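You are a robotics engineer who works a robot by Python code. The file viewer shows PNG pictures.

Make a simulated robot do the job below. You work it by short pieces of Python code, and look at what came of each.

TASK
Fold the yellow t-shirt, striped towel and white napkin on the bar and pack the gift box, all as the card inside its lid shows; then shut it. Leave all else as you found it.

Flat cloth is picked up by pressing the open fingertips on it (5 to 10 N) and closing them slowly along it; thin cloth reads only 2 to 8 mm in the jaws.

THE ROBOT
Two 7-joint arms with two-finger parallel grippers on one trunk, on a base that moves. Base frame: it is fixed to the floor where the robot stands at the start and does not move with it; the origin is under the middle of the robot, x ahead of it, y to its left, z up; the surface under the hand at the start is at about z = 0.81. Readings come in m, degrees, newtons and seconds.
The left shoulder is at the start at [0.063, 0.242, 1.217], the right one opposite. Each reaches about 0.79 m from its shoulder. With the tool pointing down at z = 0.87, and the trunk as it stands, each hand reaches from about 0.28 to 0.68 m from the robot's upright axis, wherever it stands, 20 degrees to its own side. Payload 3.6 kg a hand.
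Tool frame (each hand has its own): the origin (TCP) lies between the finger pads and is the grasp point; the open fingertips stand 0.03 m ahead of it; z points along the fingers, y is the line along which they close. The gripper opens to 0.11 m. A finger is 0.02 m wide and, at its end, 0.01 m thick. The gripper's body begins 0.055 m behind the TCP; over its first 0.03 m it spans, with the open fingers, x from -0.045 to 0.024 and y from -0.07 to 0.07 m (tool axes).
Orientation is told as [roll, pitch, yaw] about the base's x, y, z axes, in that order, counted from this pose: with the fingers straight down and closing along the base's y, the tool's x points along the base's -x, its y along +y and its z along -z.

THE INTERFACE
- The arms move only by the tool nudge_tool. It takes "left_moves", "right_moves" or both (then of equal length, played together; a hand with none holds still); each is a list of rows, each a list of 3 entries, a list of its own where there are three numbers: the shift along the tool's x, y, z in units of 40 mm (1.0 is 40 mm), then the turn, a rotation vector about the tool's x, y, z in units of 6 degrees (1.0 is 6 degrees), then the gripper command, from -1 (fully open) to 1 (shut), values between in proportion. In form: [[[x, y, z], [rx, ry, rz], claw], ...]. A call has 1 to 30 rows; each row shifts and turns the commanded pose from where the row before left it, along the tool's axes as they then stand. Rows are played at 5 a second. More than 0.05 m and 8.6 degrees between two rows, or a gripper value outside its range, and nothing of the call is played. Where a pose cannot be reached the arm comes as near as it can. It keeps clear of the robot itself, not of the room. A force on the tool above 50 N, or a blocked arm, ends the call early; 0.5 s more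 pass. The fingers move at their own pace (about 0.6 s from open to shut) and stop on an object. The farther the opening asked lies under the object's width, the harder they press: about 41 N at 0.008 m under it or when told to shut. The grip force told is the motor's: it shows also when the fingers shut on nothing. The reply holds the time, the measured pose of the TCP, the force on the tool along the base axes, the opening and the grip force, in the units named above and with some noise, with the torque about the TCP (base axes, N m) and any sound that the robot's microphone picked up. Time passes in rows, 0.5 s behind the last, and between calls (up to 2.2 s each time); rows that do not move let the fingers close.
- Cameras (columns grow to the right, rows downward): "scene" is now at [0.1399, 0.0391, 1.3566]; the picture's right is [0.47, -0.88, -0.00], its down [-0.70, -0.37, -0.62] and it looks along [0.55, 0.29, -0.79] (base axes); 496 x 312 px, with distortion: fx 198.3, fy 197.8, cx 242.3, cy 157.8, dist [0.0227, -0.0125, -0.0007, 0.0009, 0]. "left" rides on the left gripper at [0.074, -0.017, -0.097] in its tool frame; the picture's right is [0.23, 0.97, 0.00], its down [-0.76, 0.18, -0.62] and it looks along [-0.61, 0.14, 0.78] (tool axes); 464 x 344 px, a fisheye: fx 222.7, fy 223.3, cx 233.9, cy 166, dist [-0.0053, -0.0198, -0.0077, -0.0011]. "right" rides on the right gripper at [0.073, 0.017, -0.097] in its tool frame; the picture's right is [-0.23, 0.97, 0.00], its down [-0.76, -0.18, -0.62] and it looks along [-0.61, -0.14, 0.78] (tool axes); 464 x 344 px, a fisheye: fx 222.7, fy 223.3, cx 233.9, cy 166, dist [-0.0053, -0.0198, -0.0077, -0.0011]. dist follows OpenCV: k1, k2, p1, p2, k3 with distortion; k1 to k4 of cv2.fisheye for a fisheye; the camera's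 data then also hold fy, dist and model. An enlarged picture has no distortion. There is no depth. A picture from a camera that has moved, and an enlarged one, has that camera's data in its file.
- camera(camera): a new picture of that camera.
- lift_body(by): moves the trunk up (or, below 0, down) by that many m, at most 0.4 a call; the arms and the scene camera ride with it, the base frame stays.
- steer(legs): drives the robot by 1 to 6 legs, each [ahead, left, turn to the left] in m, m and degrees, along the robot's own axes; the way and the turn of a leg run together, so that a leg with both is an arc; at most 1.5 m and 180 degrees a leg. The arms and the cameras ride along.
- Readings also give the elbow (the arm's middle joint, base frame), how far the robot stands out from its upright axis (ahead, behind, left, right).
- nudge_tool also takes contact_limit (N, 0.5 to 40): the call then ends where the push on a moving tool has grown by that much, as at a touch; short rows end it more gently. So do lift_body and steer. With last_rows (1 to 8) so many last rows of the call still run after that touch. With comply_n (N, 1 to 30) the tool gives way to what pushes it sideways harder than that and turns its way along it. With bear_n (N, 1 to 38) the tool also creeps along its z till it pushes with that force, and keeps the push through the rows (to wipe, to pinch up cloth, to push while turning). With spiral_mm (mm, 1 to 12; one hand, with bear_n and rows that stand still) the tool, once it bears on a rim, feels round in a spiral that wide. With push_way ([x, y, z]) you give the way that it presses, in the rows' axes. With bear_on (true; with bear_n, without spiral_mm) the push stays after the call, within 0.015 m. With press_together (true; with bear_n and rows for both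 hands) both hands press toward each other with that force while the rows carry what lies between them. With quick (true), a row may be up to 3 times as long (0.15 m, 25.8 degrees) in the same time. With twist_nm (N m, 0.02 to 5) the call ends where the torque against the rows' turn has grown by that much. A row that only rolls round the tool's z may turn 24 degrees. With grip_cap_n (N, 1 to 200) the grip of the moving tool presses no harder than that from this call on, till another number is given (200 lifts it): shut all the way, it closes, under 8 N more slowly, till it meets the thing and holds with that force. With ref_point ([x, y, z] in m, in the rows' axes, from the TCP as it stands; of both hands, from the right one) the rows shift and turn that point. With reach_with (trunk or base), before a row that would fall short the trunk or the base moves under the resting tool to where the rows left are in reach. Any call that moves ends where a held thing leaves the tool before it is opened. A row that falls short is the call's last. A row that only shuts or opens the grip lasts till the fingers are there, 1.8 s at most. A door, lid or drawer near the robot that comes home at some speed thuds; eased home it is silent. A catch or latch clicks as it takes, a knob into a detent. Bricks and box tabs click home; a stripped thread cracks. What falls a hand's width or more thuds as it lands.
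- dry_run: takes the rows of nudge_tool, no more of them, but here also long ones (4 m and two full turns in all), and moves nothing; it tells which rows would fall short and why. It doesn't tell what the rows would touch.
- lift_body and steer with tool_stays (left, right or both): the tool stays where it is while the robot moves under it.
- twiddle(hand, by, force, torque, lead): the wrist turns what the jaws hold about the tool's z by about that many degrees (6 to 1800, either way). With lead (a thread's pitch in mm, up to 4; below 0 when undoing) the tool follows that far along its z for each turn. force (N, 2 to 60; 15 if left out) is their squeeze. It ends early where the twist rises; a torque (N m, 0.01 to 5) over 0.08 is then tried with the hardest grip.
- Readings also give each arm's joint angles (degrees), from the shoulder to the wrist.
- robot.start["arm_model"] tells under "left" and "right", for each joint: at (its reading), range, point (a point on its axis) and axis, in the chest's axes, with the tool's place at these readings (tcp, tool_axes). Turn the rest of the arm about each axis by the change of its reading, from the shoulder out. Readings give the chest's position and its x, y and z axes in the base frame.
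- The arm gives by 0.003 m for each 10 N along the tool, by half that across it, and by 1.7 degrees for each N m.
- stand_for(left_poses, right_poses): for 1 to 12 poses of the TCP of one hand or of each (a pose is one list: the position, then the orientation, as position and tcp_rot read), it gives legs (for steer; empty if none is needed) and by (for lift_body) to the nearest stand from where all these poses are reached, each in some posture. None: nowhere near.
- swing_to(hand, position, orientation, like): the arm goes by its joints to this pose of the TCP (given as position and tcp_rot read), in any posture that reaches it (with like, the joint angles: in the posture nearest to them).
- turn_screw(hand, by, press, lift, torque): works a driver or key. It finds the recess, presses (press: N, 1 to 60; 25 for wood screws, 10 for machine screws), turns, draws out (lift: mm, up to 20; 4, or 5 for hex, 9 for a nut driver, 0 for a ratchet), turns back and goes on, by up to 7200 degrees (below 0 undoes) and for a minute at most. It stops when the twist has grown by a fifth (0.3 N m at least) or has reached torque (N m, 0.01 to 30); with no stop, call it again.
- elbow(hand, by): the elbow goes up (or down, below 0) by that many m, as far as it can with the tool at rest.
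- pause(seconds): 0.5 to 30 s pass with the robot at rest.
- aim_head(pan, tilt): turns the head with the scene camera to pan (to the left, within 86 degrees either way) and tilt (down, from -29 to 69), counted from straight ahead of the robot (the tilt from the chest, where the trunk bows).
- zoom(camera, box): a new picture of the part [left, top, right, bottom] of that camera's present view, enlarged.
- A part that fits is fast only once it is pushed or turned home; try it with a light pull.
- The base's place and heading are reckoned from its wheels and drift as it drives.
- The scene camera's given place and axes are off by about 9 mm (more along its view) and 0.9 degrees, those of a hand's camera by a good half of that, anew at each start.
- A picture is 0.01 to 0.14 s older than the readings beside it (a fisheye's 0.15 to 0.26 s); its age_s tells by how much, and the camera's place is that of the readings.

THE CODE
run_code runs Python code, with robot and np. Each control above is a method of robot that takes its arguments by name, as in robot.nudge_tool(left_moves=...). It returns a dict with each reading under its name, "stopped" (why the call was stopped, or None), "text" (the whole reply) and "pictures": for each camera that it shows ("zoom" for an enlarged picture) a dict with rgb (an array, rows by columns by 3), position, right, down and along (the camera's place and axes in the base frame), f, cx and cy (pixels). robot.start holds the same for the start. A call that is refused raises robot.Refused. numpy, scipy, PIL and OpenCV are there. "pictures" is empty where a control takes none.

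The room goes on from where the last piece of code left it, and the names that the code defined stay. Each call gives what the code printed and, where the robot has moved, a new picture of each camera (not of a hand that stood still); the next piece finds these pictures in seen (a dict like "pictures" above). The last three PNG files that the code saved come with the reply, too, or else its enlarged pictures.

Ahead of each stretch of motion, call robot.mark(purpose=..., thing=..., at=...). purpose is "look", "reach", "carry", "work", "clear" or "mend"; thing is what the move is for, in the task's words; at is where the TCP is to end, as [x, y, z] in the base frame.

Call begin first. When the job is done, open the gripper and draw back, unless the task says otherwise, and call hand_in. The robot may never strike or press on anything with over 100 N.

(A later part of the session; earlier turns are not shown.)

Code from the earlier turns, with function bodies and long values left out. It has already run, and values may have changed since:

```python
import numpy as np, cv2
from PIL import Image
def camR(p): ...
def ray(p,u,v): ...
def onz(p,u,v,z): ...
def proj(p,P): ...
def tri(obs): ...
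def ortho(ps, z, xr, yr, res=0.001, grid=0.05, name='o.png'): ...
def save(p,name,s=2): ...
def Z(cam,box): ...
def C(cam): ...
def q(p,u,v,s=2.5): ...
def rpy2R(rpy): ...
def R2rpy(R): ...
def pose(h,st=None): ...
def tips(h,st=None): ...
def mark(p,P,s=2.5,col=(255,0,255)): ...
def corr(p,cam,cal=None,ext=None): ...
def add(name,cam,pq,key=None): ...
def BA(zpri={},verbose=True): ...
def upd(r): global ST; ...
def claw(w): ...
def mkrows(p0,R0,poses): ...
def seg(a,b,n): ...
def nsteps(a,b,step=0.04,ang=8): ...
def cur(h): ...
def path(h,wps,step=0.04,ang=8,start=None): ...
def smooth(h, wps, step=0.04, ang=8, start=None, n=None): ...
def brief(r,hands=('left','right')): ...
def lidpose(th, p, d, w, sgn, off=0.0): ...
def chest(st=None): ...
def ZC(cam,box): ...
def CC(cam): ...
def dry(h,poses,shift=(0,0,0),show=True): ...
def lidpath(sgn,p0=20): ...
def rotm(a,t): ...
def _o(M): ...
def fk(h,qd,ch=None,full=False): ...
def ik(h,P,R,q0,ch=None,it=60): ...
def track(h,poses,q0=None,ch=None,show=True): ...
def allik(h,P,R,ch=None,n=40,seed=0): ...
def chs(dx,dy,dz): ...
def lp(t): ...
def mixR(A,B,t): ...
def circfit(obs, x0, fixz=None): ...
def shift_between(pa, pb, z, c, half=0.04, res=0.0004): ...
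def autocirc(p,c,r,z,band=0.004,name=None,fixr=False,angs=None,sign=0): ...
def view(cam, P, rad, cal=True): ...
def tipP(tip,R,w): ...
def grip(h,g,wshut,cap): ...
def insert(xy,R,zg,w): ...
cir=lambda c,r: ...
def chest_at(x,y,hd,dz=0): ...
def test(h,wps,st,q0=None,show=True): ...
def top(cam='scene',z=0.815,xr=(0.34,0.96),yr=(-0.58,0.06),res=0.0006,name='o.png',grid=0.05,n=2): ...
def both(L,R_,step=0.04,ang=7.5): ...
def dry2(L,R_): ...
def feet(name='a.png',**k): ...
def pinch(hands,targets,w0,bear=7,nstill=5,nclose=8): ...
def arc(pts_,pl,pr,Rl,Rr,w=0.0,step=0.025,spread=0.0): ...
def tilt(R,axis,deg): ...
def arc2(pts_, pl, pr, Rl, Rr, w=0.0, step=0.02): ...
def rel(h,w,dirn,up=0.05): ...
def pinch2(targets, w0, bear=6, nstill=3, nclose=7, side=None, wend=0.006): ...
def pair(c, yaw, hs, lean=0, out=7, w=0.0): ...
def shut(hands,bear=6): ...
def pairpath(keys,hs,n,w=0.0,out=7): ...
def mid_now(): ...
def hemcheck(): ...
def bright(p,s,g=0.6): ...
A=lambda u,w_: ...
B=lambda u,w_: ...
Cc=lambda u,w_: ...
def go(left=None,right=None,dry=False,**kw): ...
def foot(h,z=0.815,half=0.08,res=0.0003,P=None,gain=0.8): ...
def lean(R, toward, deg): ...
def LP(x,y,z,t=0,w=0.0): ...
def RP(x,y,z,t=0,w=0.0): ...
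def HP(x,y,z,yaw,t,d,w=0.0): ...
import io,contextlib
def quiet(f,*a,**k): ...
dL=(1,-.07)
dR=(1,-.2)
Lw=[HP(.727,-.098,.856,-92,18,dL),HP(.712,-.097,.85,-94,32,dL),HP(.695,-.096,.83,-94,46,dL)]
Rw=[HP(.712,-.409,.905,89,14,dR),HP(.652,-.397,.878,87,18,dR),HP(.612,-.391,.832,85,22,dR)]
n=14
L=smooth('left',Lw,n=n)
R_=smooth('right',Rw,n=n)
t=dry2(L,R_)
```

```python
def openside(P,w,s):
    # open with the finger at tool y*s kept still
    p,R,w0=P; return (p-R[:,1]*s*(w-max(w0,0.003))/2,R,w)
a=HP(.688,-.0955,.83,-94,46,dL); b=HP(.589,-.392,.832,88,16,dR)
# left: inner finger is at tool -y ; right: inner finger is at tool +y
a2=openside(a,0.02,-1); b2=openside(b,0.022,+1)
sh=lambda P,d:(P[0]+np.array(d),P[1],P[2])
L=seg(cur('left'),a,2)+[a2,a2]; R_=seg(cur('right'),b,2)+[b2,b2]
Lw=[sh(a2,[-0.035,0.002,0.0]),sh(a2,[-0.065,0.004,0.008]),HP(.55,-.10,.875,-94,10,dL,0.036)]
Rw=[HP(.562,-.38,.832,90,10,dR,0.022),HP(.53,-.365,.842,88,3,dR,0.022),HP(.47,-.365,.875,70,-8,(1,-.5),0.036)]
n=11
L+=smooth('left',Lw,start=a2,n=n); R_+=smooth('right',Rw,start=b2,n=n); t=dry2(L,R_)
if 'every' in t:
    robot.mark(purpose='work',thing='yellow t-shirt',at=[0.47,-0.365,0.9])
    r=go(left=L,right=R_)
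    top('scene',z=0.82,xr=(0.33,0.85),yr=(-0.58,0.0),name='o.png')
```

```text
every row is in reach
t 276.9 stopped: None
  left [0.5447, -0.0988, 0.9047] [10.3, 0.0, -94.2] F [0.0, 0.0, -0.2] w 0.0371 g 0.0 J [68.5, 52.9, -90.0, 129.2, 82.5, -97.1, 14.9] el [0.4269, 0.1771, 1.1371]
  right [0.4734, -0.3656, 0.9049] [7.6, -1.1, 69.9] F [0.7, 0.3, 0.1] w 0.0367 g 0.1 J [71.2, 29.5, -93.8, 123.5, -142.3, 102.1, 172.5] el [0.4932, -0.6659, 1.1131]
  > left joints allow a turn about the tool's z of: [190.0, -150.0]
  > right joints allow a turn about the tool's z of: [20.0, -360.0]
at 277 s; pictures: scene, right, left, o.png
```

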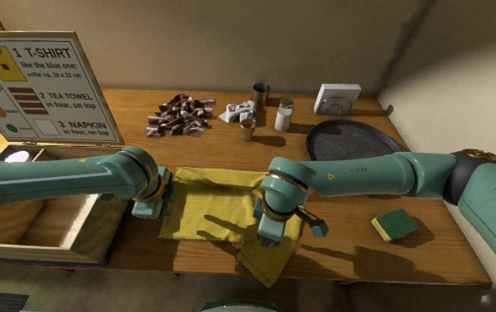

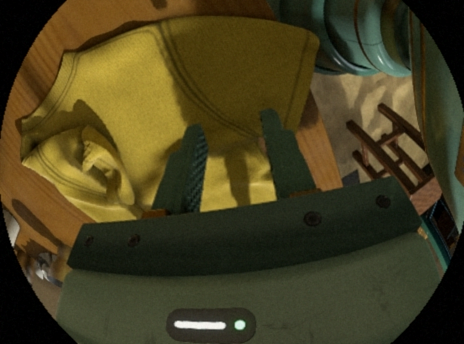

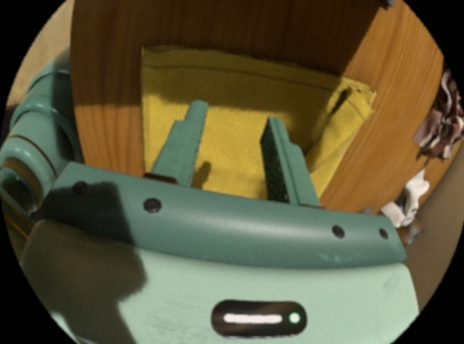

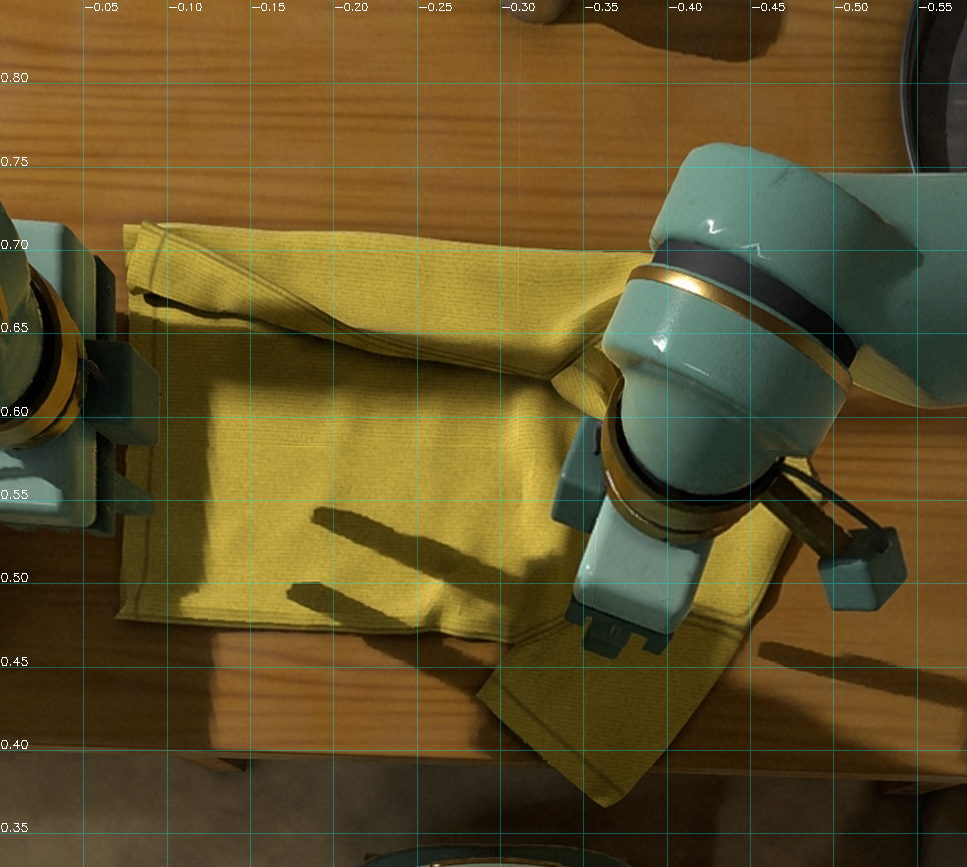

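```python
save(view('right',[0.63,-0.40,0.825],0.09),'a.png',1.5)
save(view('left',[0.69,-0.10,0.825],0.06),'b.png',1.5)
top('right',z=0.82,xr=(0.34,0.76),yr=(-0.54,-0.26),res=0.0005,name='c.png',grid=0.02)
```

```text
at 277 s; pictures: a.png, b.png, c.png
```

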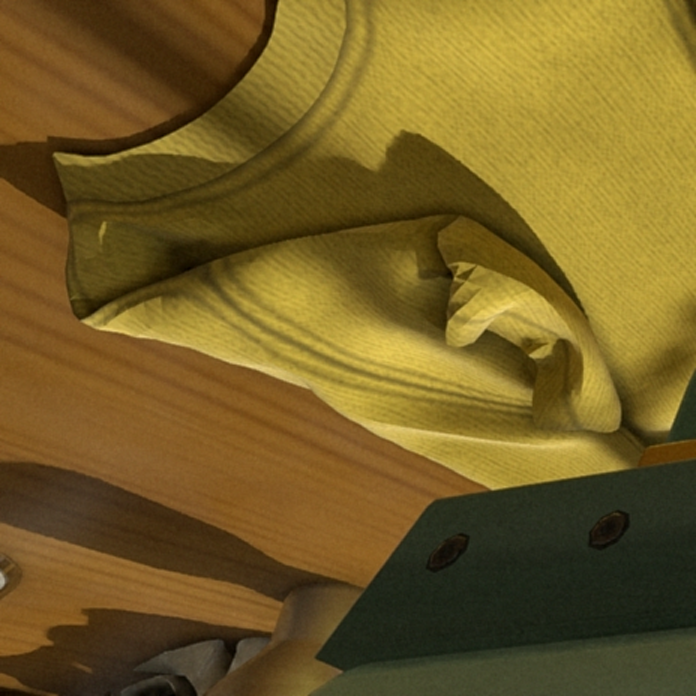

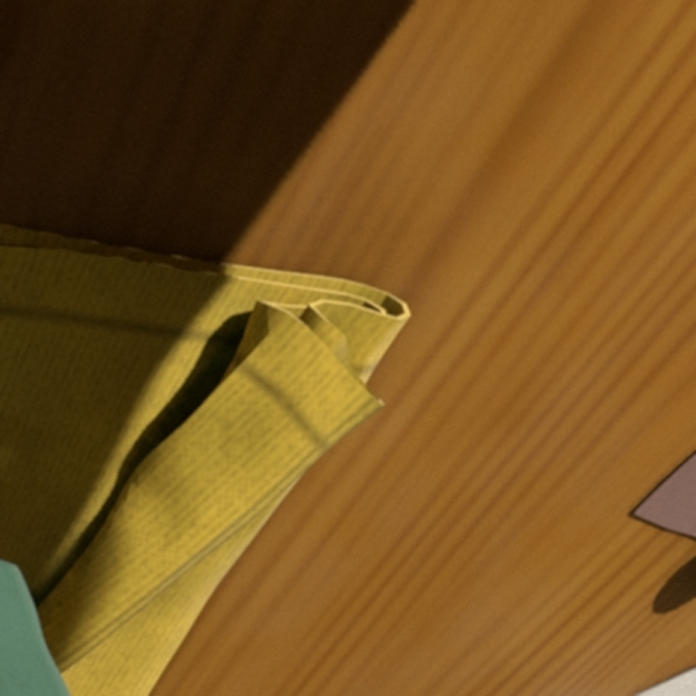

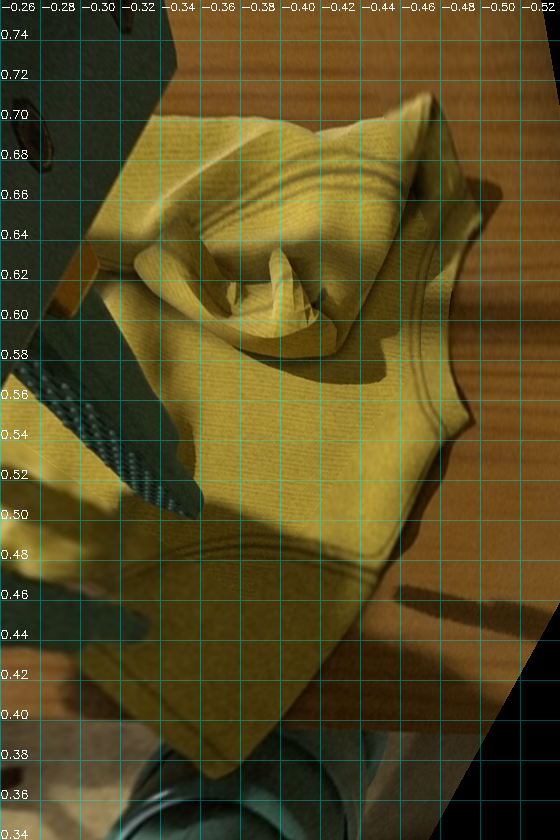

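```python
pa=view('scene',[0.69,-0.10,0.825],0.06); save(pa,'a.png',2)
pb=view('left',[0.69,-0.10,0.825],0.06); save(pb,'b.png',1.5)
pc=view('left',[0.62,-0.39,0.825],0.1); save(pc,'c.png',1.5)
```

```text
at 277 s; pictures: a.png, b.png, c.png
```

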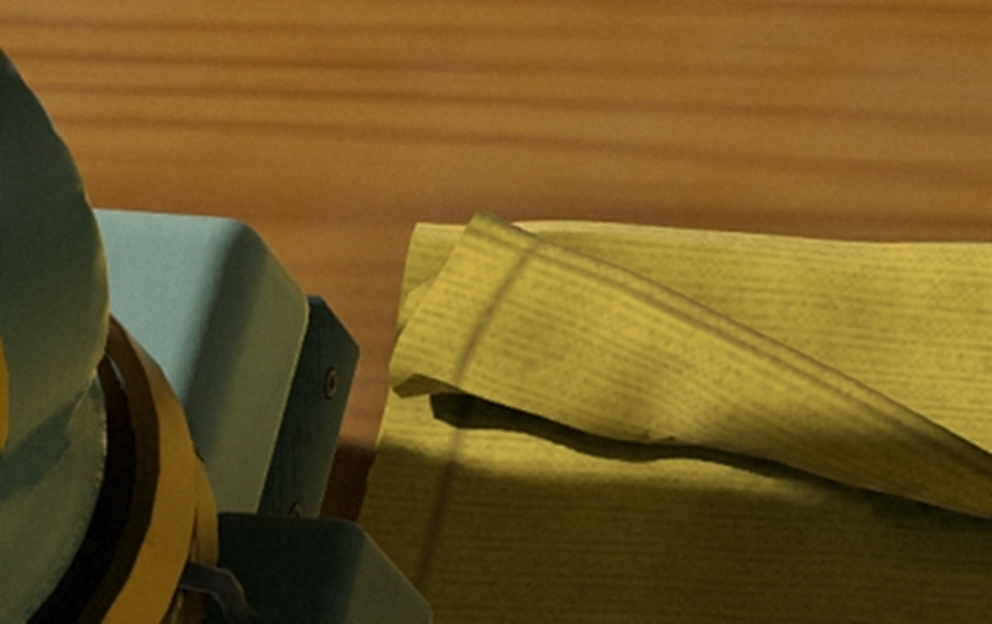

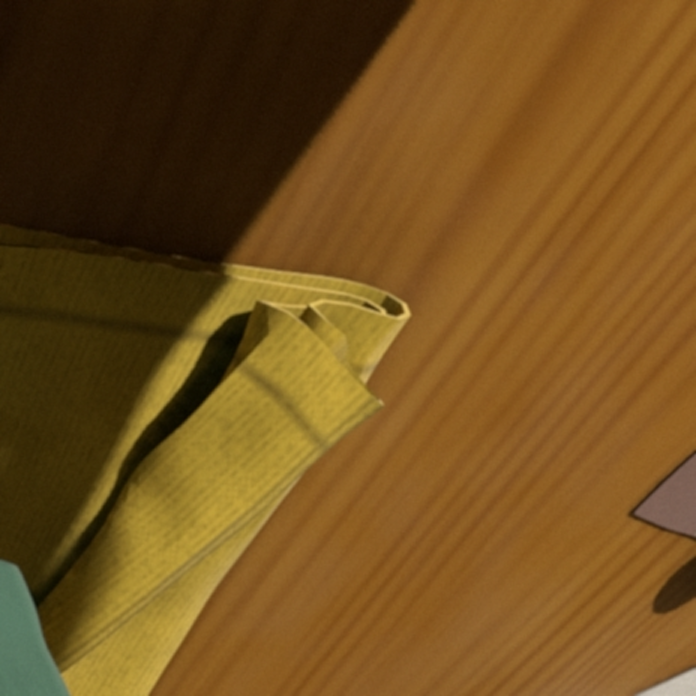

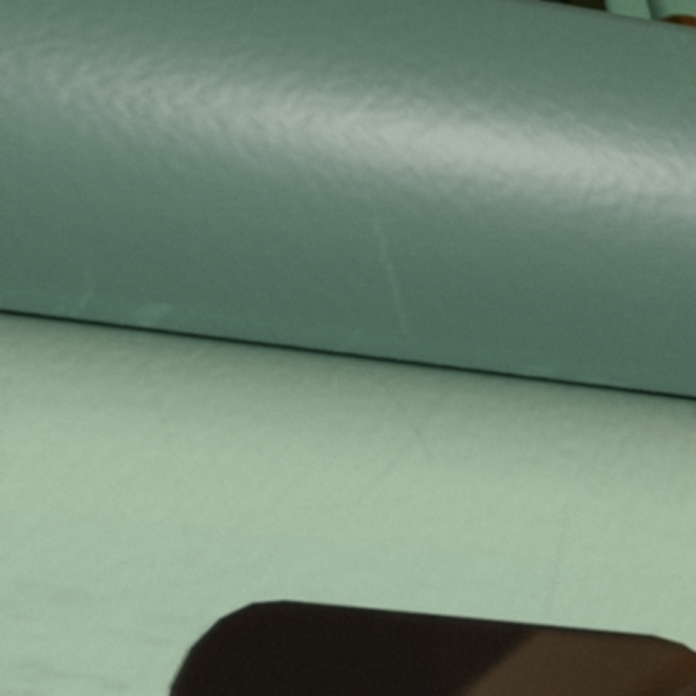

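```python
for nm,(u1,v1),(u2,v2) in [('corner',(478,213),(383,402)),('fold',(416,225),(409,313)),('apex',(392,378),(258,302))]:
    print(nm,tri([q(pa,u1,v1,2),q(pb,u2,v2,1.5)]))
```

```text
corner (array([ 0.7106, -0.0902,  0.8318]), [0.0007, 0.0007])
fold (array([ 0.7178, -0.0725,  0.8174]), [0.0008, 0.0008])
apex (array([ 0.6802, -0.0752,  0.8132]), [0.0015, 0.0015])
at 277 s; pictures: none, as the robot has not moved
```

```python
Lw=[HP(.68,-.10,.875,-94,10,dL,0.02),HP(.733,-.102,.845,-94,10,dL,0.008),HP(.730,-.102,.8245,-94,10,dL,0.008),HP(.69,-.099,.824,-94,10,dL,0.008),HP(.635,-.095,.826,-94,10,dL,0.008),HP(.57,-.09,.855,-94,8,dL,0.022),HP(.494,-.088,.868,-94,6,dL,0.032)]
Rw=[HP(.60,-.39,.875,82,4,dR,0.02),HP(.655,-.40,.848,85,8,dR,0.008),HP(.652,-.40,.826,85,8,dR,0.008),HP(.60,-.39,.826,85,8,dR,0.008),HP(.535,-.375,.828,85,6,dR,0.008),HP(.48,-.36,.855,82,3,dR,0.022),HP(.425,-.35,.868,80,0,dR,0.032)]
L,R_=both(Lw,Rw,step=0.02); print(len(L)); t=dry2(L,R_)
for yaw,t_,d in [(80,0,dR),(80,3,dR),(75,0,dR),(90,0,dR),(80,10,(0.17,1)),(80,-10,(0.17,1))]:
    print(yaw,t_,d,dry('right',R_[::2]+seg(R_[-1],HP(.4225,-.35,.812,yaw,t_,d,0.03),3),show=False)[:160])
```

```text
24
every row is in reach
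80 0 (1, -0.2) every row is in reach
80 3 (1, -0.2) right hand would fall short: row 14, 15 (row 14: joint 5, 7 at its end (1 is at the shoulder); short by 0.008 m and 1.0 degrees; another posture of the arm reac
75 0 (1, -0.2) right hand would fall short: row 15 (row 15: joint 5, 7 at its end (1 is at the shoulder); short by 0.019 m and 2.0 degrees; another posture of the arm reaches 
90 0 (1, -0.2) every row is in reach
80 10 (0.17, 1) right hand would fall short: row 15 (row 15: joint 5, 7 at its end (1 is at the shoulder); short by 0.019 m and 3.0 degrees; another posture of the arm reaches 
80 -10 (0.17, 1) every row is in reach
at 277 s; pictures: scene
```

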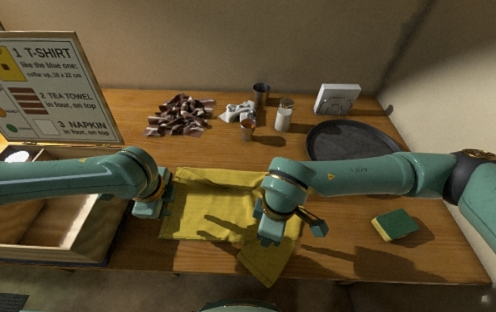

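```python
Rw[-1]=HP(.425,-.35,.868,84,0,dR,0.032); Rw[-2]=HP(.48,-.36,.855,84,3,dR,0.022)
L,R_=both(Lw,Rw,step=0.02)
robot.mark(purpose='work',thing='yellow t-shirt',at=[0.494,-0.088,0.9])
r=go(left=L,right=R_)
top('scene',z=0.82,xr=(0.33,0.85),yr=(-0.58,0.0),name='o.png'); feet('a.png')
```

```text
t 282.2 stopped: None
  left [0.4905, -0.0876, 0.8979] [6.1, -0.1, -94.0] F [0.1, 0.1, 0.0] w 0.0322 g 0.0 J [65.5, 57.1, -92.2, 136.5, 82.3, -98.5, 18.9] el [0.4049, 0.1918, 1.1362]
  right [0.4252, -0.3508, 0.8975] [0.1, 0.1, 83.8] F [0.3, 0.0, 0.2] w 0.0315 g 0.0 J [71.8, 21.9, -102.4, 130.7, -155.7, 108.6, 172.5] el [0.5048, -0.628, 1.1058]
  > left joints allow a turn about the tool's z of: [190.0, -150.0]
  > right joints allow a turn about the tool's z of: [10.0, -240.0]
at 282 s; pictures: scene, right, left, o.png, a.png
```

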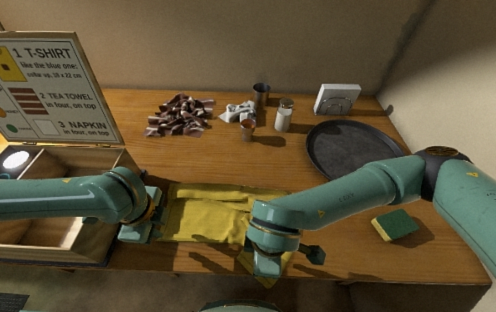

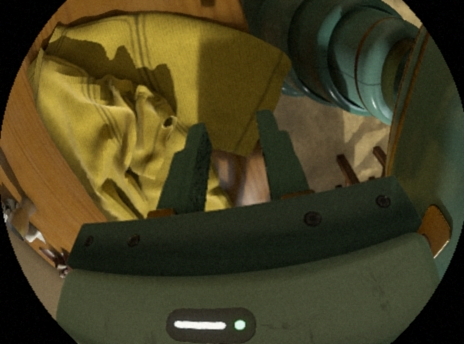

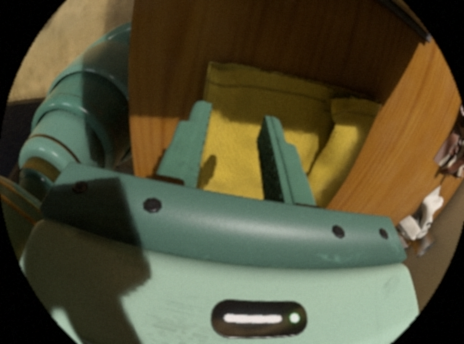

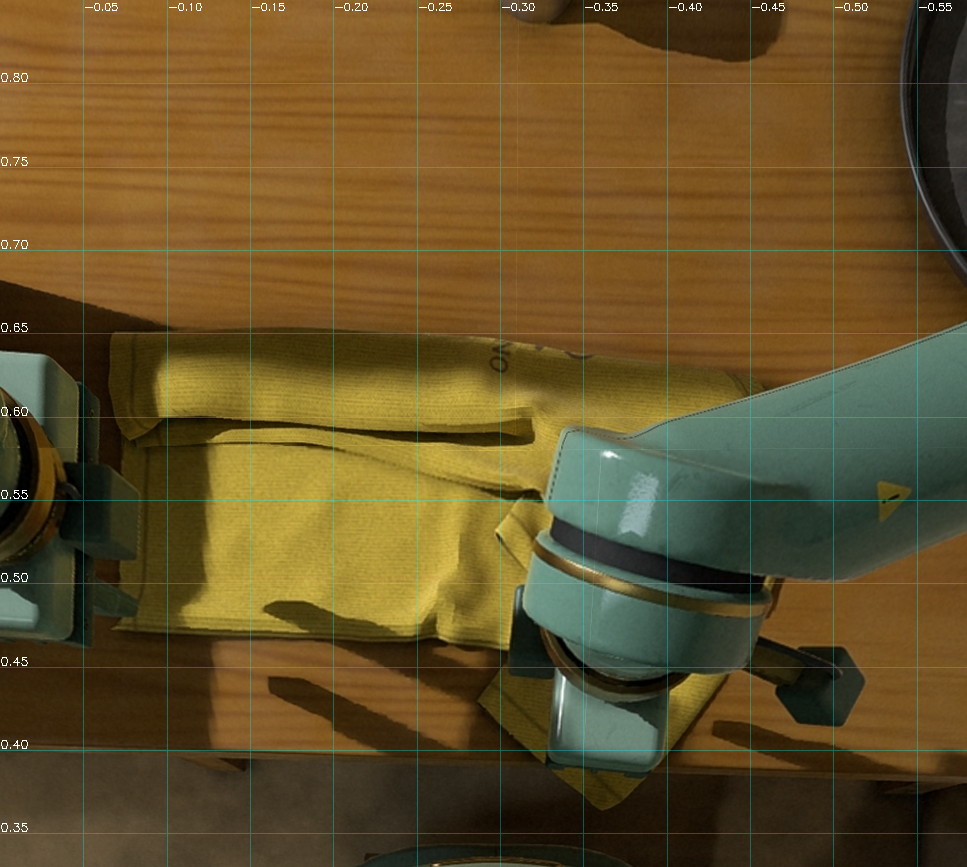

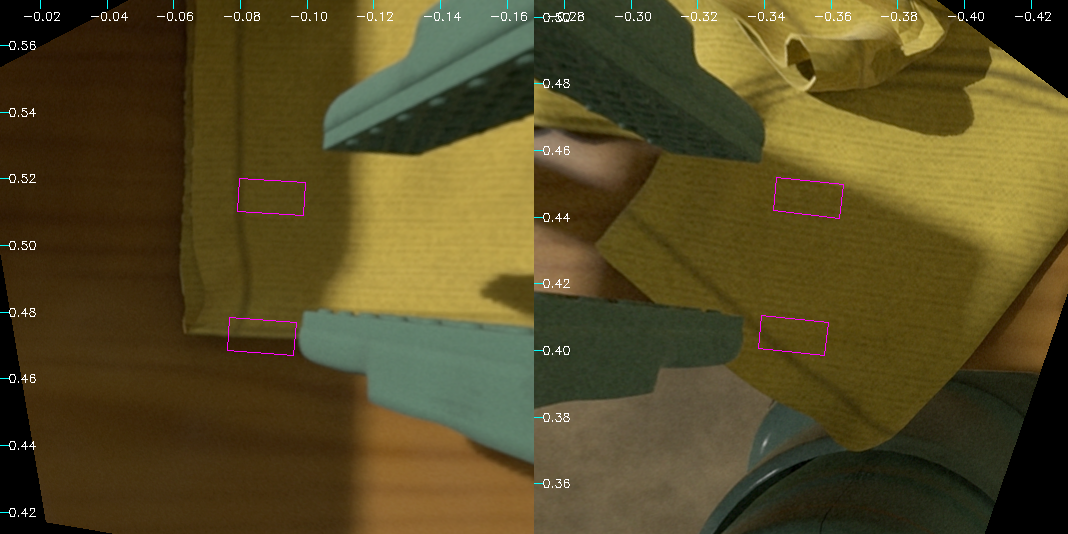

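```python
save(view('left',[0.615,-0.08,0.82],0.05),'a.png',1.5)
save(view('right',[0.56,-0.39,0.82],0.1),'b.png',1.8)
save(view('scene',[0.61,-0.16,0.82],0.11),'c.png',2)
```

```text
at 282 s; pictures: a.png, b.png, c.png
```

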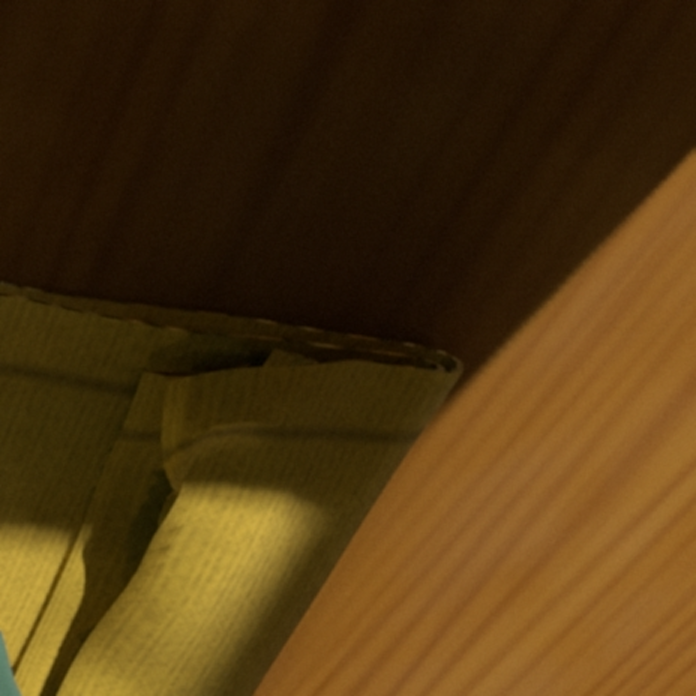

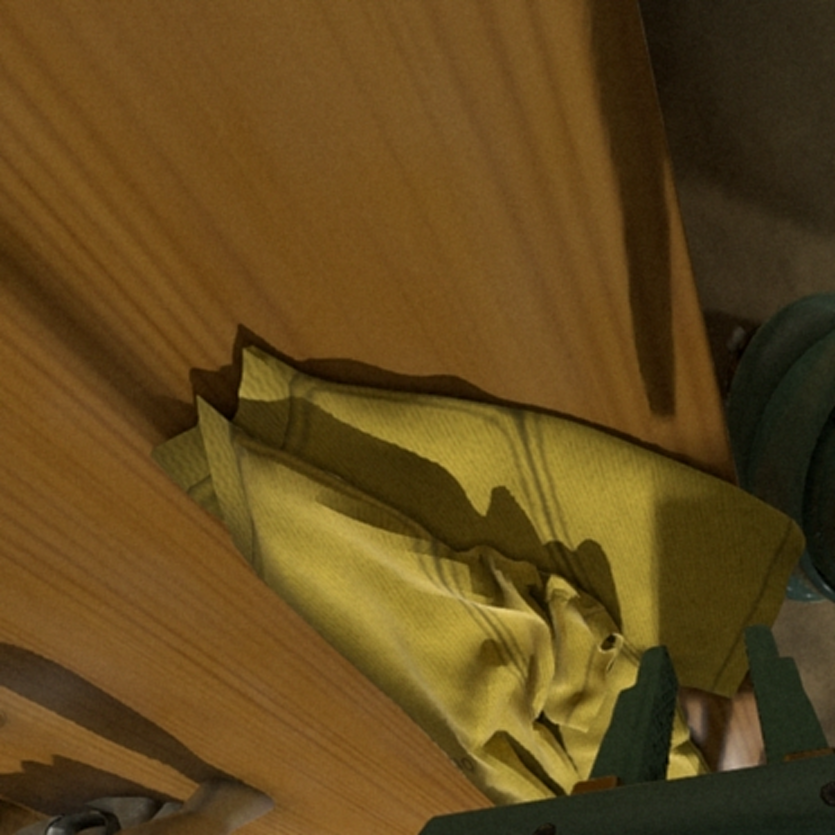

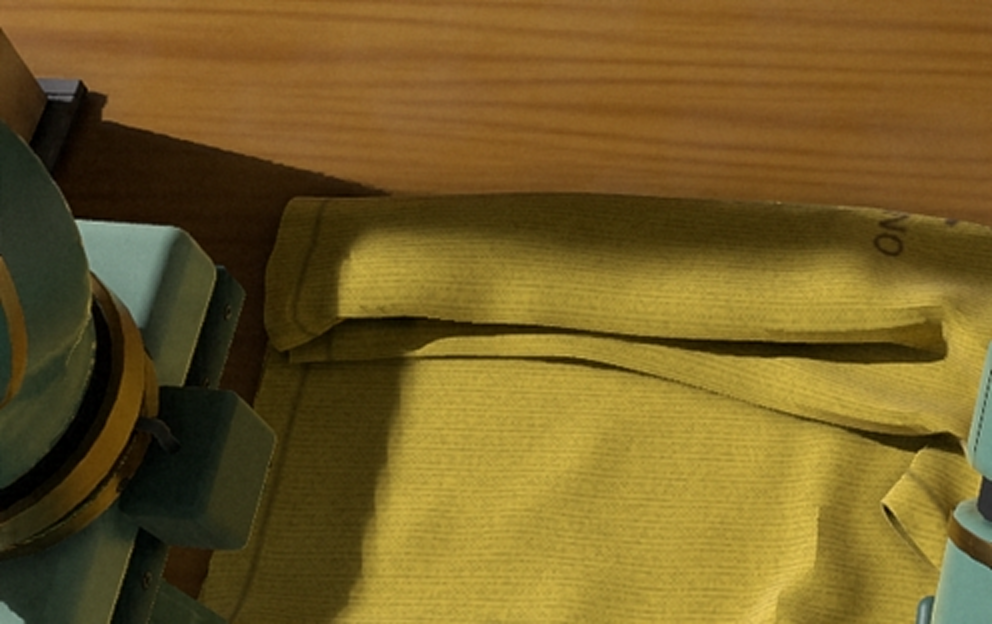

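```python
Lw=[HP(.60,-.10,.868,-94,0,dL,0.034)]; Rw=[HP(.51,-.36,.875,86,0,dR,0.045)]
L,R_=both(Lw,Rw,step=0.025); t=dry2(L,R_)
pr0=view('right',[0.52,-0.36,0.825],0.07); pl0=view('left',[0.615,-0.08,0.82],0.05)
robot.mark(purpose='mend',thing='yellow t-shirt',at=[0.60,-0.10,0.9])
r=go(left=L,right=R_)
pl1=view('left',[0.615,-0.08,0.82],0.05); pr1=view('right',[0.52,-0.36,0.825],0.07)
Image.fromarray(np.hstack([bright(pl0,1.2,0.6) if False else cv2.resize((255*(pl0['rgb']/255.)**0.6).astype(np.uint8),None,fx=1.4,fy=1.4),cv2.resize((255*(pl1['rgb']/255.)**0.6).astype(np.uint8),None,fx=1.4,fy=1.4)])).save('a.png')
Image.fromarray(np.hstack([cv2.resize(pr0['rgb'],None,fx=1.4,fy=1.4),cv2.resize(pr1['rgb'],None,fx=1.4,fy=1.4)])).save('b.png'); print(pl0['rgb'].shape,pl1['rgb'].shape,pr0['rgb'].shape)
feet('c.png',z=0.822)
```

```text
every row is in reach
t 284.0 stopped: None
  left [0.6004, -0.0998, 0.8974] [-0.3, -0.1, -94.0] F [-0.3, 0.1, 0.1] w 0.0322 g 0.1 J [72.0, 45.3, -87.5, 109.3, 99.5, -98.5, 1.5] el [0.4582, 0.1467, 1.1391]
  right [0.5098, -0.3594, 0.9047] [0.0, 0.0, 86.2] F [0.0, 0.1, 0.5] w 0.0455 g 0.1 J [75.7, 25.6, -97.1, 119.0, -146.2, 103.2, 156.7] el [0.508, -0.647, 1.13]
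  > left joints allow a turn about the tool's z of: [170.0, -170.0]
  > right joints allow a turn about the tool's z of: [30.0, -360.0]
(464, 464, 3) (464, 464, 3) (464, 464, 3)
at 284 s; pictures: scene, right, left, a.png, b.png, c.png
```

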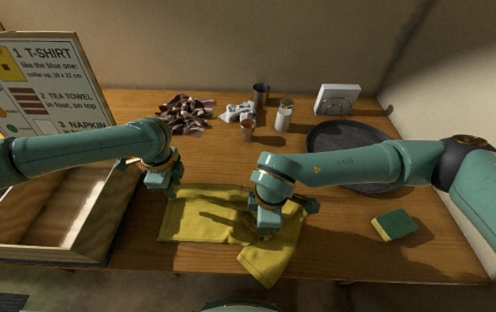

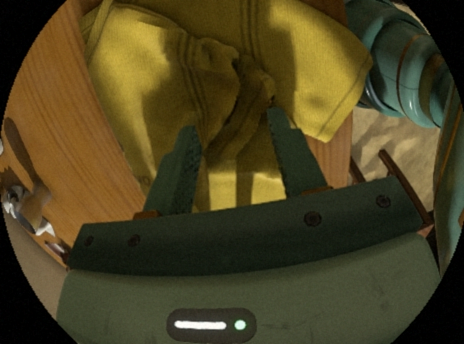

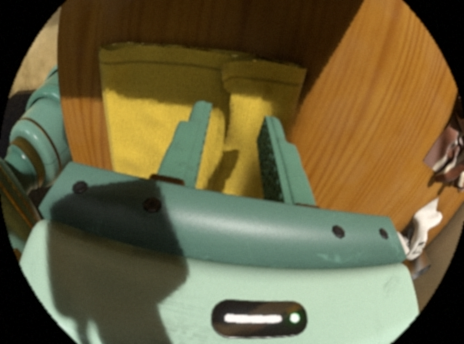

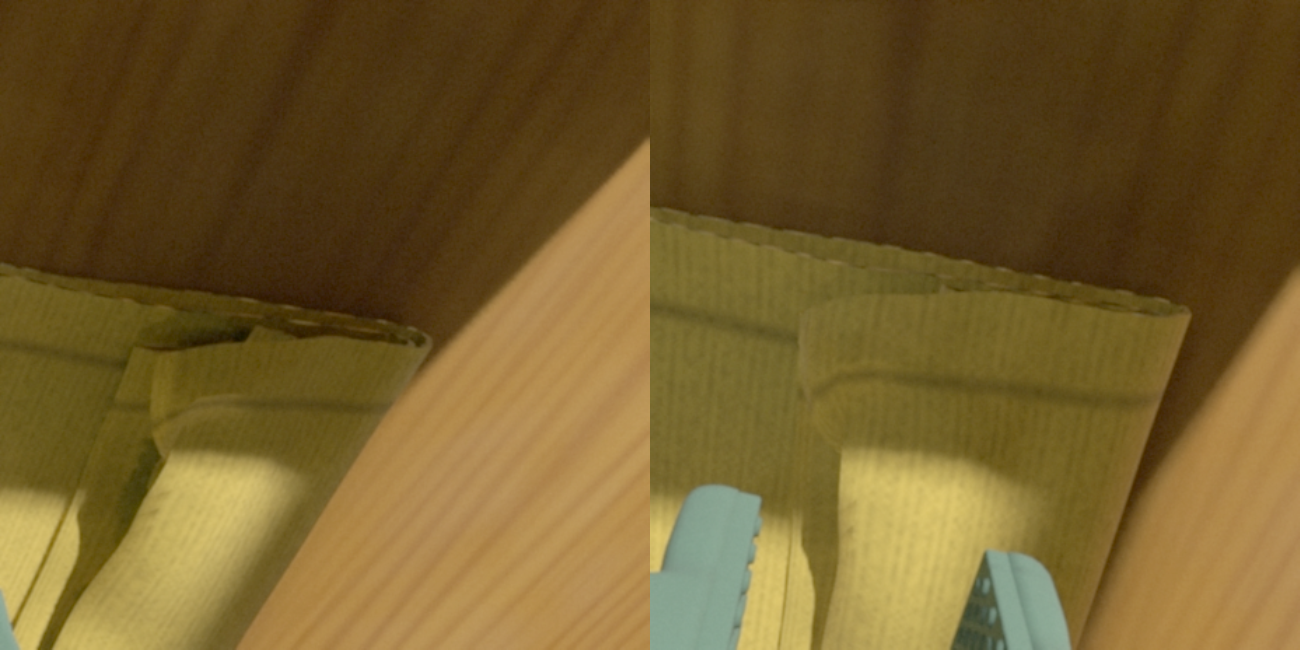

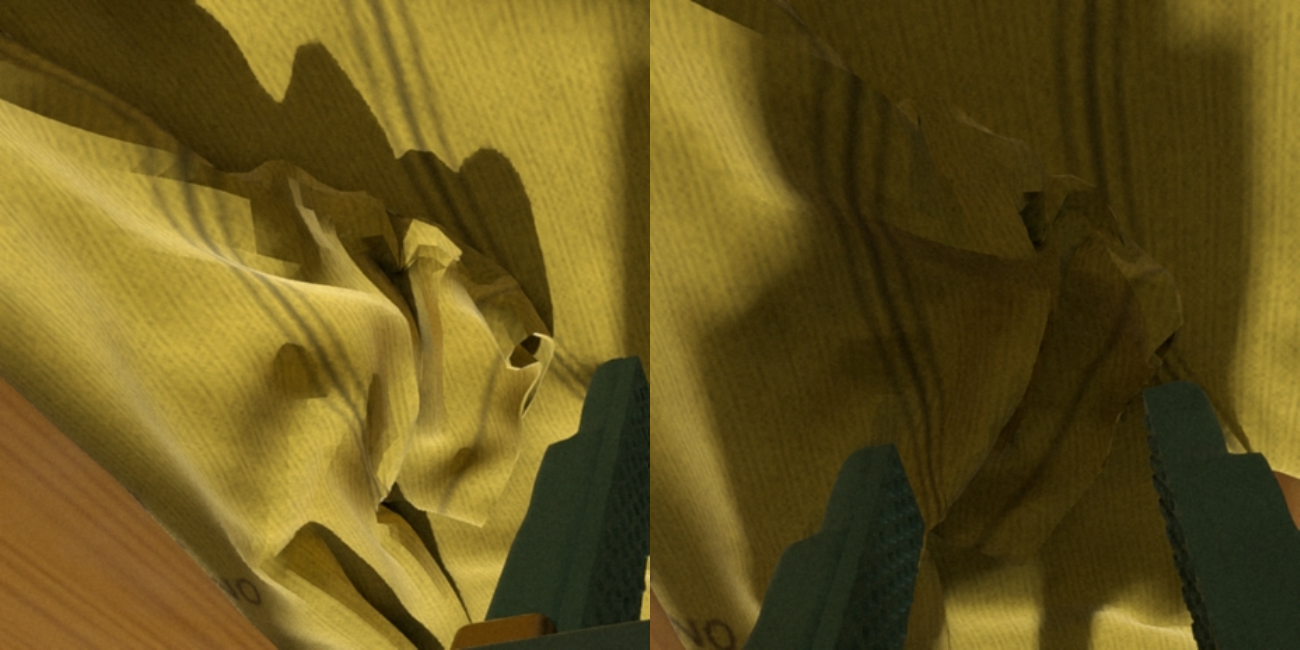

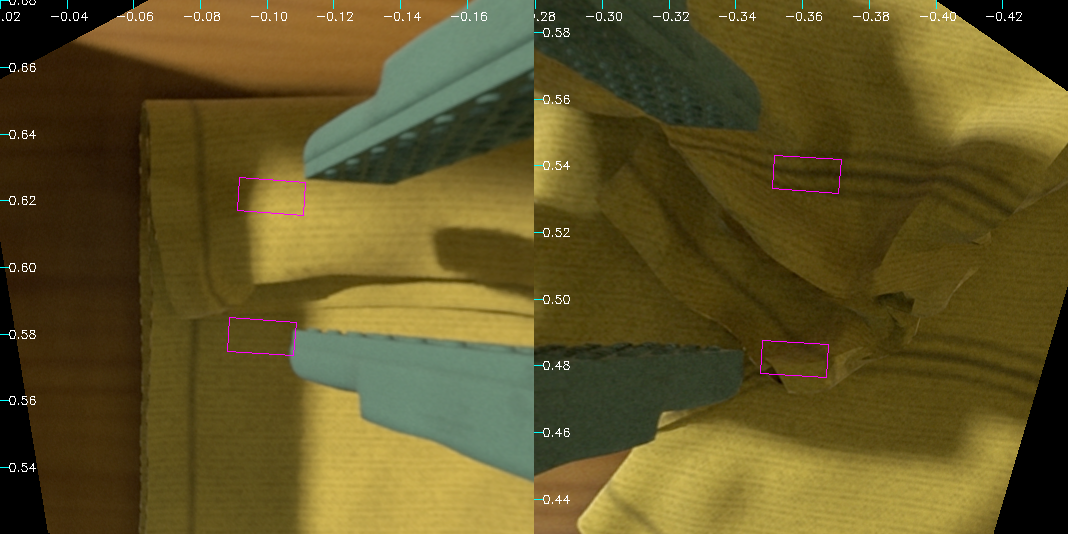

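```python
for nm,a,b in [('apex stitch',(160,432),(808-650,392)),('hump stitch',(215,400),(865-650,375)),('fold end',(430,340),(1190-650,312)),('fold stitch',(388,408),(1152-650,400)),('edge corner',(133,349),(800-650,322))]:
    print(nm,tri([q(pl0,*a,1.4),q(pl1,*b,1.4)]))
for nm,a,b in [('cuff top',(548,338),(1180-650,335)),('cuff low corner',(485,525),(1020-650,555)),('knob',(430,235),(1080-650,195)),('armpit',(378,505),(930-650,535))]:
    print(nm,tri([q(pr0,*a,1.4),q(pr1,*b,1.4)]))
```

```text
apex stitch (array([ 0.5876, -0.0859,  0.8321]), [0.0021, 0.0021])
hump stitch (array([ 0.5969, -0.0798,  0.8314]), [0.0001, 0.0001])
fold end (array([ 0.6513, -0.0643,  0.8182]), [0.0006, 0.0006])
fold stitch (array([ 0.6491, -0.0792,  0.8214]), [0.0011, 0.0011])
edge corner (array([ 0.5847, -0.0773,  0.8139]), [0.0002, 0.0002])
cuff top (array([ 0.4737, -0.356 ,  0.8275]), [0.0007, 0.0007])
cuff low corner (array([ 0.5292, -0.3016,  0.8237]), [0.0009, 0.0009])
knob (array([ 0.4888, -0.3902,  0.8252]), [0.0002, 0.0002])
armpit (array([ 0.5465, -0.3267,  0.8373]), [0.0011, 0.0011])
at 284 s; pictures: none, as the robot has not moved
```

```python
Lw=[HP(.60,-.093,.84,-94,0,dL,0.034),HP(.60,-.093,.8205,-94,0,dL,0.034)]; Rw=[HP(.482,-.362,.845,86,0,dR,0.026),HP(.480,-.362,.818,86,0,dR,0.026)]
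L,R_=both(Lw,Rw,step=0.015)
a=L[-1];b=R_[-1]
L+=[a]+[(a[0],a[1],w) for w in (0.026,0.018,0.01,0,0,0)]; R_+=[b]+[(b[0],b[1],w) for w in (0.02,0.014,0.008,0,0,0)]
t=dry2(L,R_)
robot.mark(purpose='mend',thing='yellow t-shirt',at=[0.60,-0.093,0.85])
r=go(left=L,right=R_)
if r['stopped']: print(r['stopped'])
else:
    L,R_=both([HP(.625,-.094,.845,-94,0,dL,0)],[HP(.50,-.365,.86,86,0,dR,0)],step=0.015)
    r=go(left=L,right=R_)
save(view('left',[0.62,-0.08,0.83],0.06),'a.png',1.5); save(view('right',[0.52,-0.38,0.84],0.08),'b.png',1.5)
```

```text
every row is in reach
t 292.6 stopped: None
  left [0.5998, -0.0928, 0.8509] [0.0, 0.4, -94.1] F [-0.1, -0.1, 0.8] w 0.0028 g 40.7 J [66.3, 44.3, -88.0, 104.9, 91.8, -93.1, -2.8] el [0.4511, 0.1429, 1.116]
  right [0.4806, -0.3614, 0.8484] [0.0, 0.1, 86.1] F [0.4, 0.0, 1.4] w 0.0028 g 32.7 J [68.2, 25.3, -101.6, 117.9, -154.0, 99.2, 160.7] el [0.4919, -0.6451, 1.093]
  > left joints allow a turn about the tool's z of: [170.0, -170.0]
  > right joints allow a turn about the tool's z of: [20.0, -360.0]
t 294.4 stopped: None
  left [0.6247, -0.0937, 0.8738] [0.0, -0.1, -94.1] F [-0.5, 0.0, -0.2] w 0.0028 g 41.3 J [69.6, 43.1, -86.5, 101.6, 96.7, -95.3, -5.0] el [0.4613, 0.1379, 1.1269]
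  right [0.4992, -0.3656, 0.8898] [0.0, 0.1, 86.1] F [0.2, 0.1, 0.4] w 0.0028 g 32.7 J [74.0, 26.6, -98.9, 120.1, -148.2, 101.7, 158.4] el [0.5031, -0.6522, 1.1219]
  > left joints allow a turn about the tool's z of: [160.0, -180.0]
  > right joints allow a turn about the tool's z of: [30.0, -360.0]
at 294 s; pictures: scene, right, left, a.png, b.png
```

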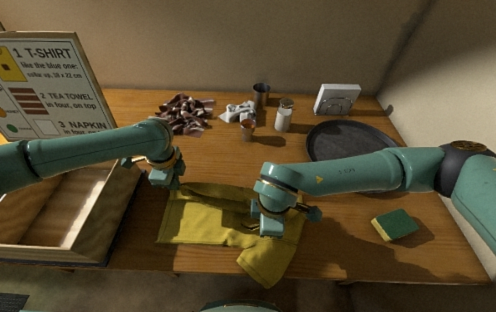

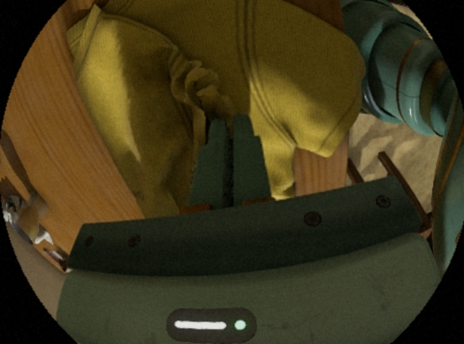

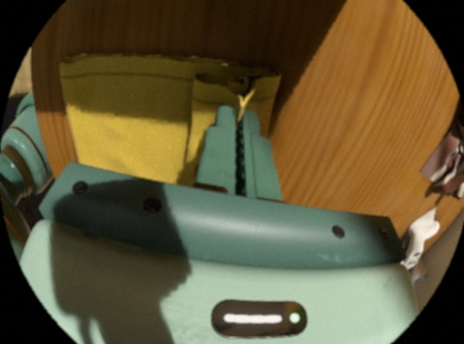

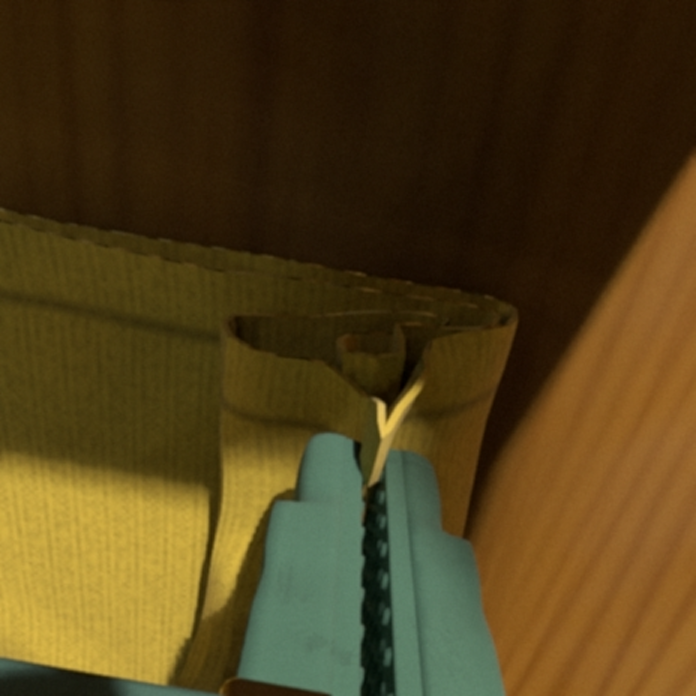

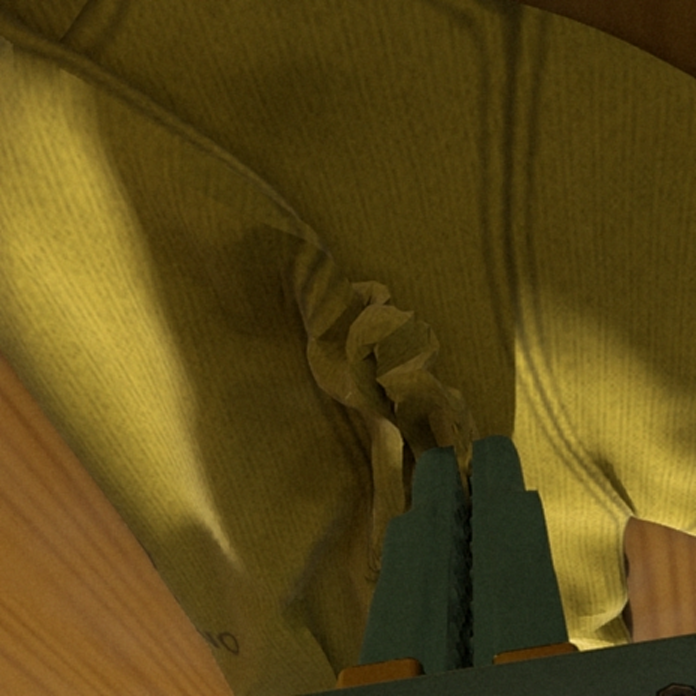

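```python
L,R_=both([HP(.638,-.094,.865,-94,0,dL,0),HP(.655,-.095,.882,-94,0,dL,0)],[HP(.58,-.38,.94,86,0,dR,0),HP(.70,-.40,.945,88,4,dR,0)],step=0.02)
t=dry2(L,R_)
robot.mark(purpose='mend',thing='yellow t-shirt',at=[0.70,-0.40,0.975])
r=go(left=L,right=R_)
save(view('left',[0.65,-0.08,0.85],0.07),'a.png',1.5); save(view('right',[0.68,-0.41,0.88],0.1),'b.png',1.5)
top('scene',z=0.82,xr=(0.33,0.85),yr=(-0.58,0.0),name='o.png')
```

```text
every row is in reach
t 297.4 stopped: None
  left [0.6552, -0.0953, 0.9118] [0.0, -0.1, -93.5] F [-0.3, -0.4, 0.0] w 0.0028 g 41.1 J [74.8, 41.2, -85.1, 97.6, 103.6, -99.8, -5.7] el [0.4758, 0.1291, 1.1461]
  right [0.6982, -0.4013, 0.9753] [-4.0, 0.4, 87.7] F [0.0, 0.1, 0.5] w 0.0028 g 32.8 J [88.1, 24.5, -91.3, 87.2, -132.0, 100.7, 124.2] el [0.5271, -0.6412, 1.1941]
  > left joints allow a turn about the tool's z of: [170.0, -180.0]
  > right joints allow a turn about the tool's z of: [60.0, -300.0]
at 298 s; pictures: scene, right, left, a.png, b.png, o.png
```

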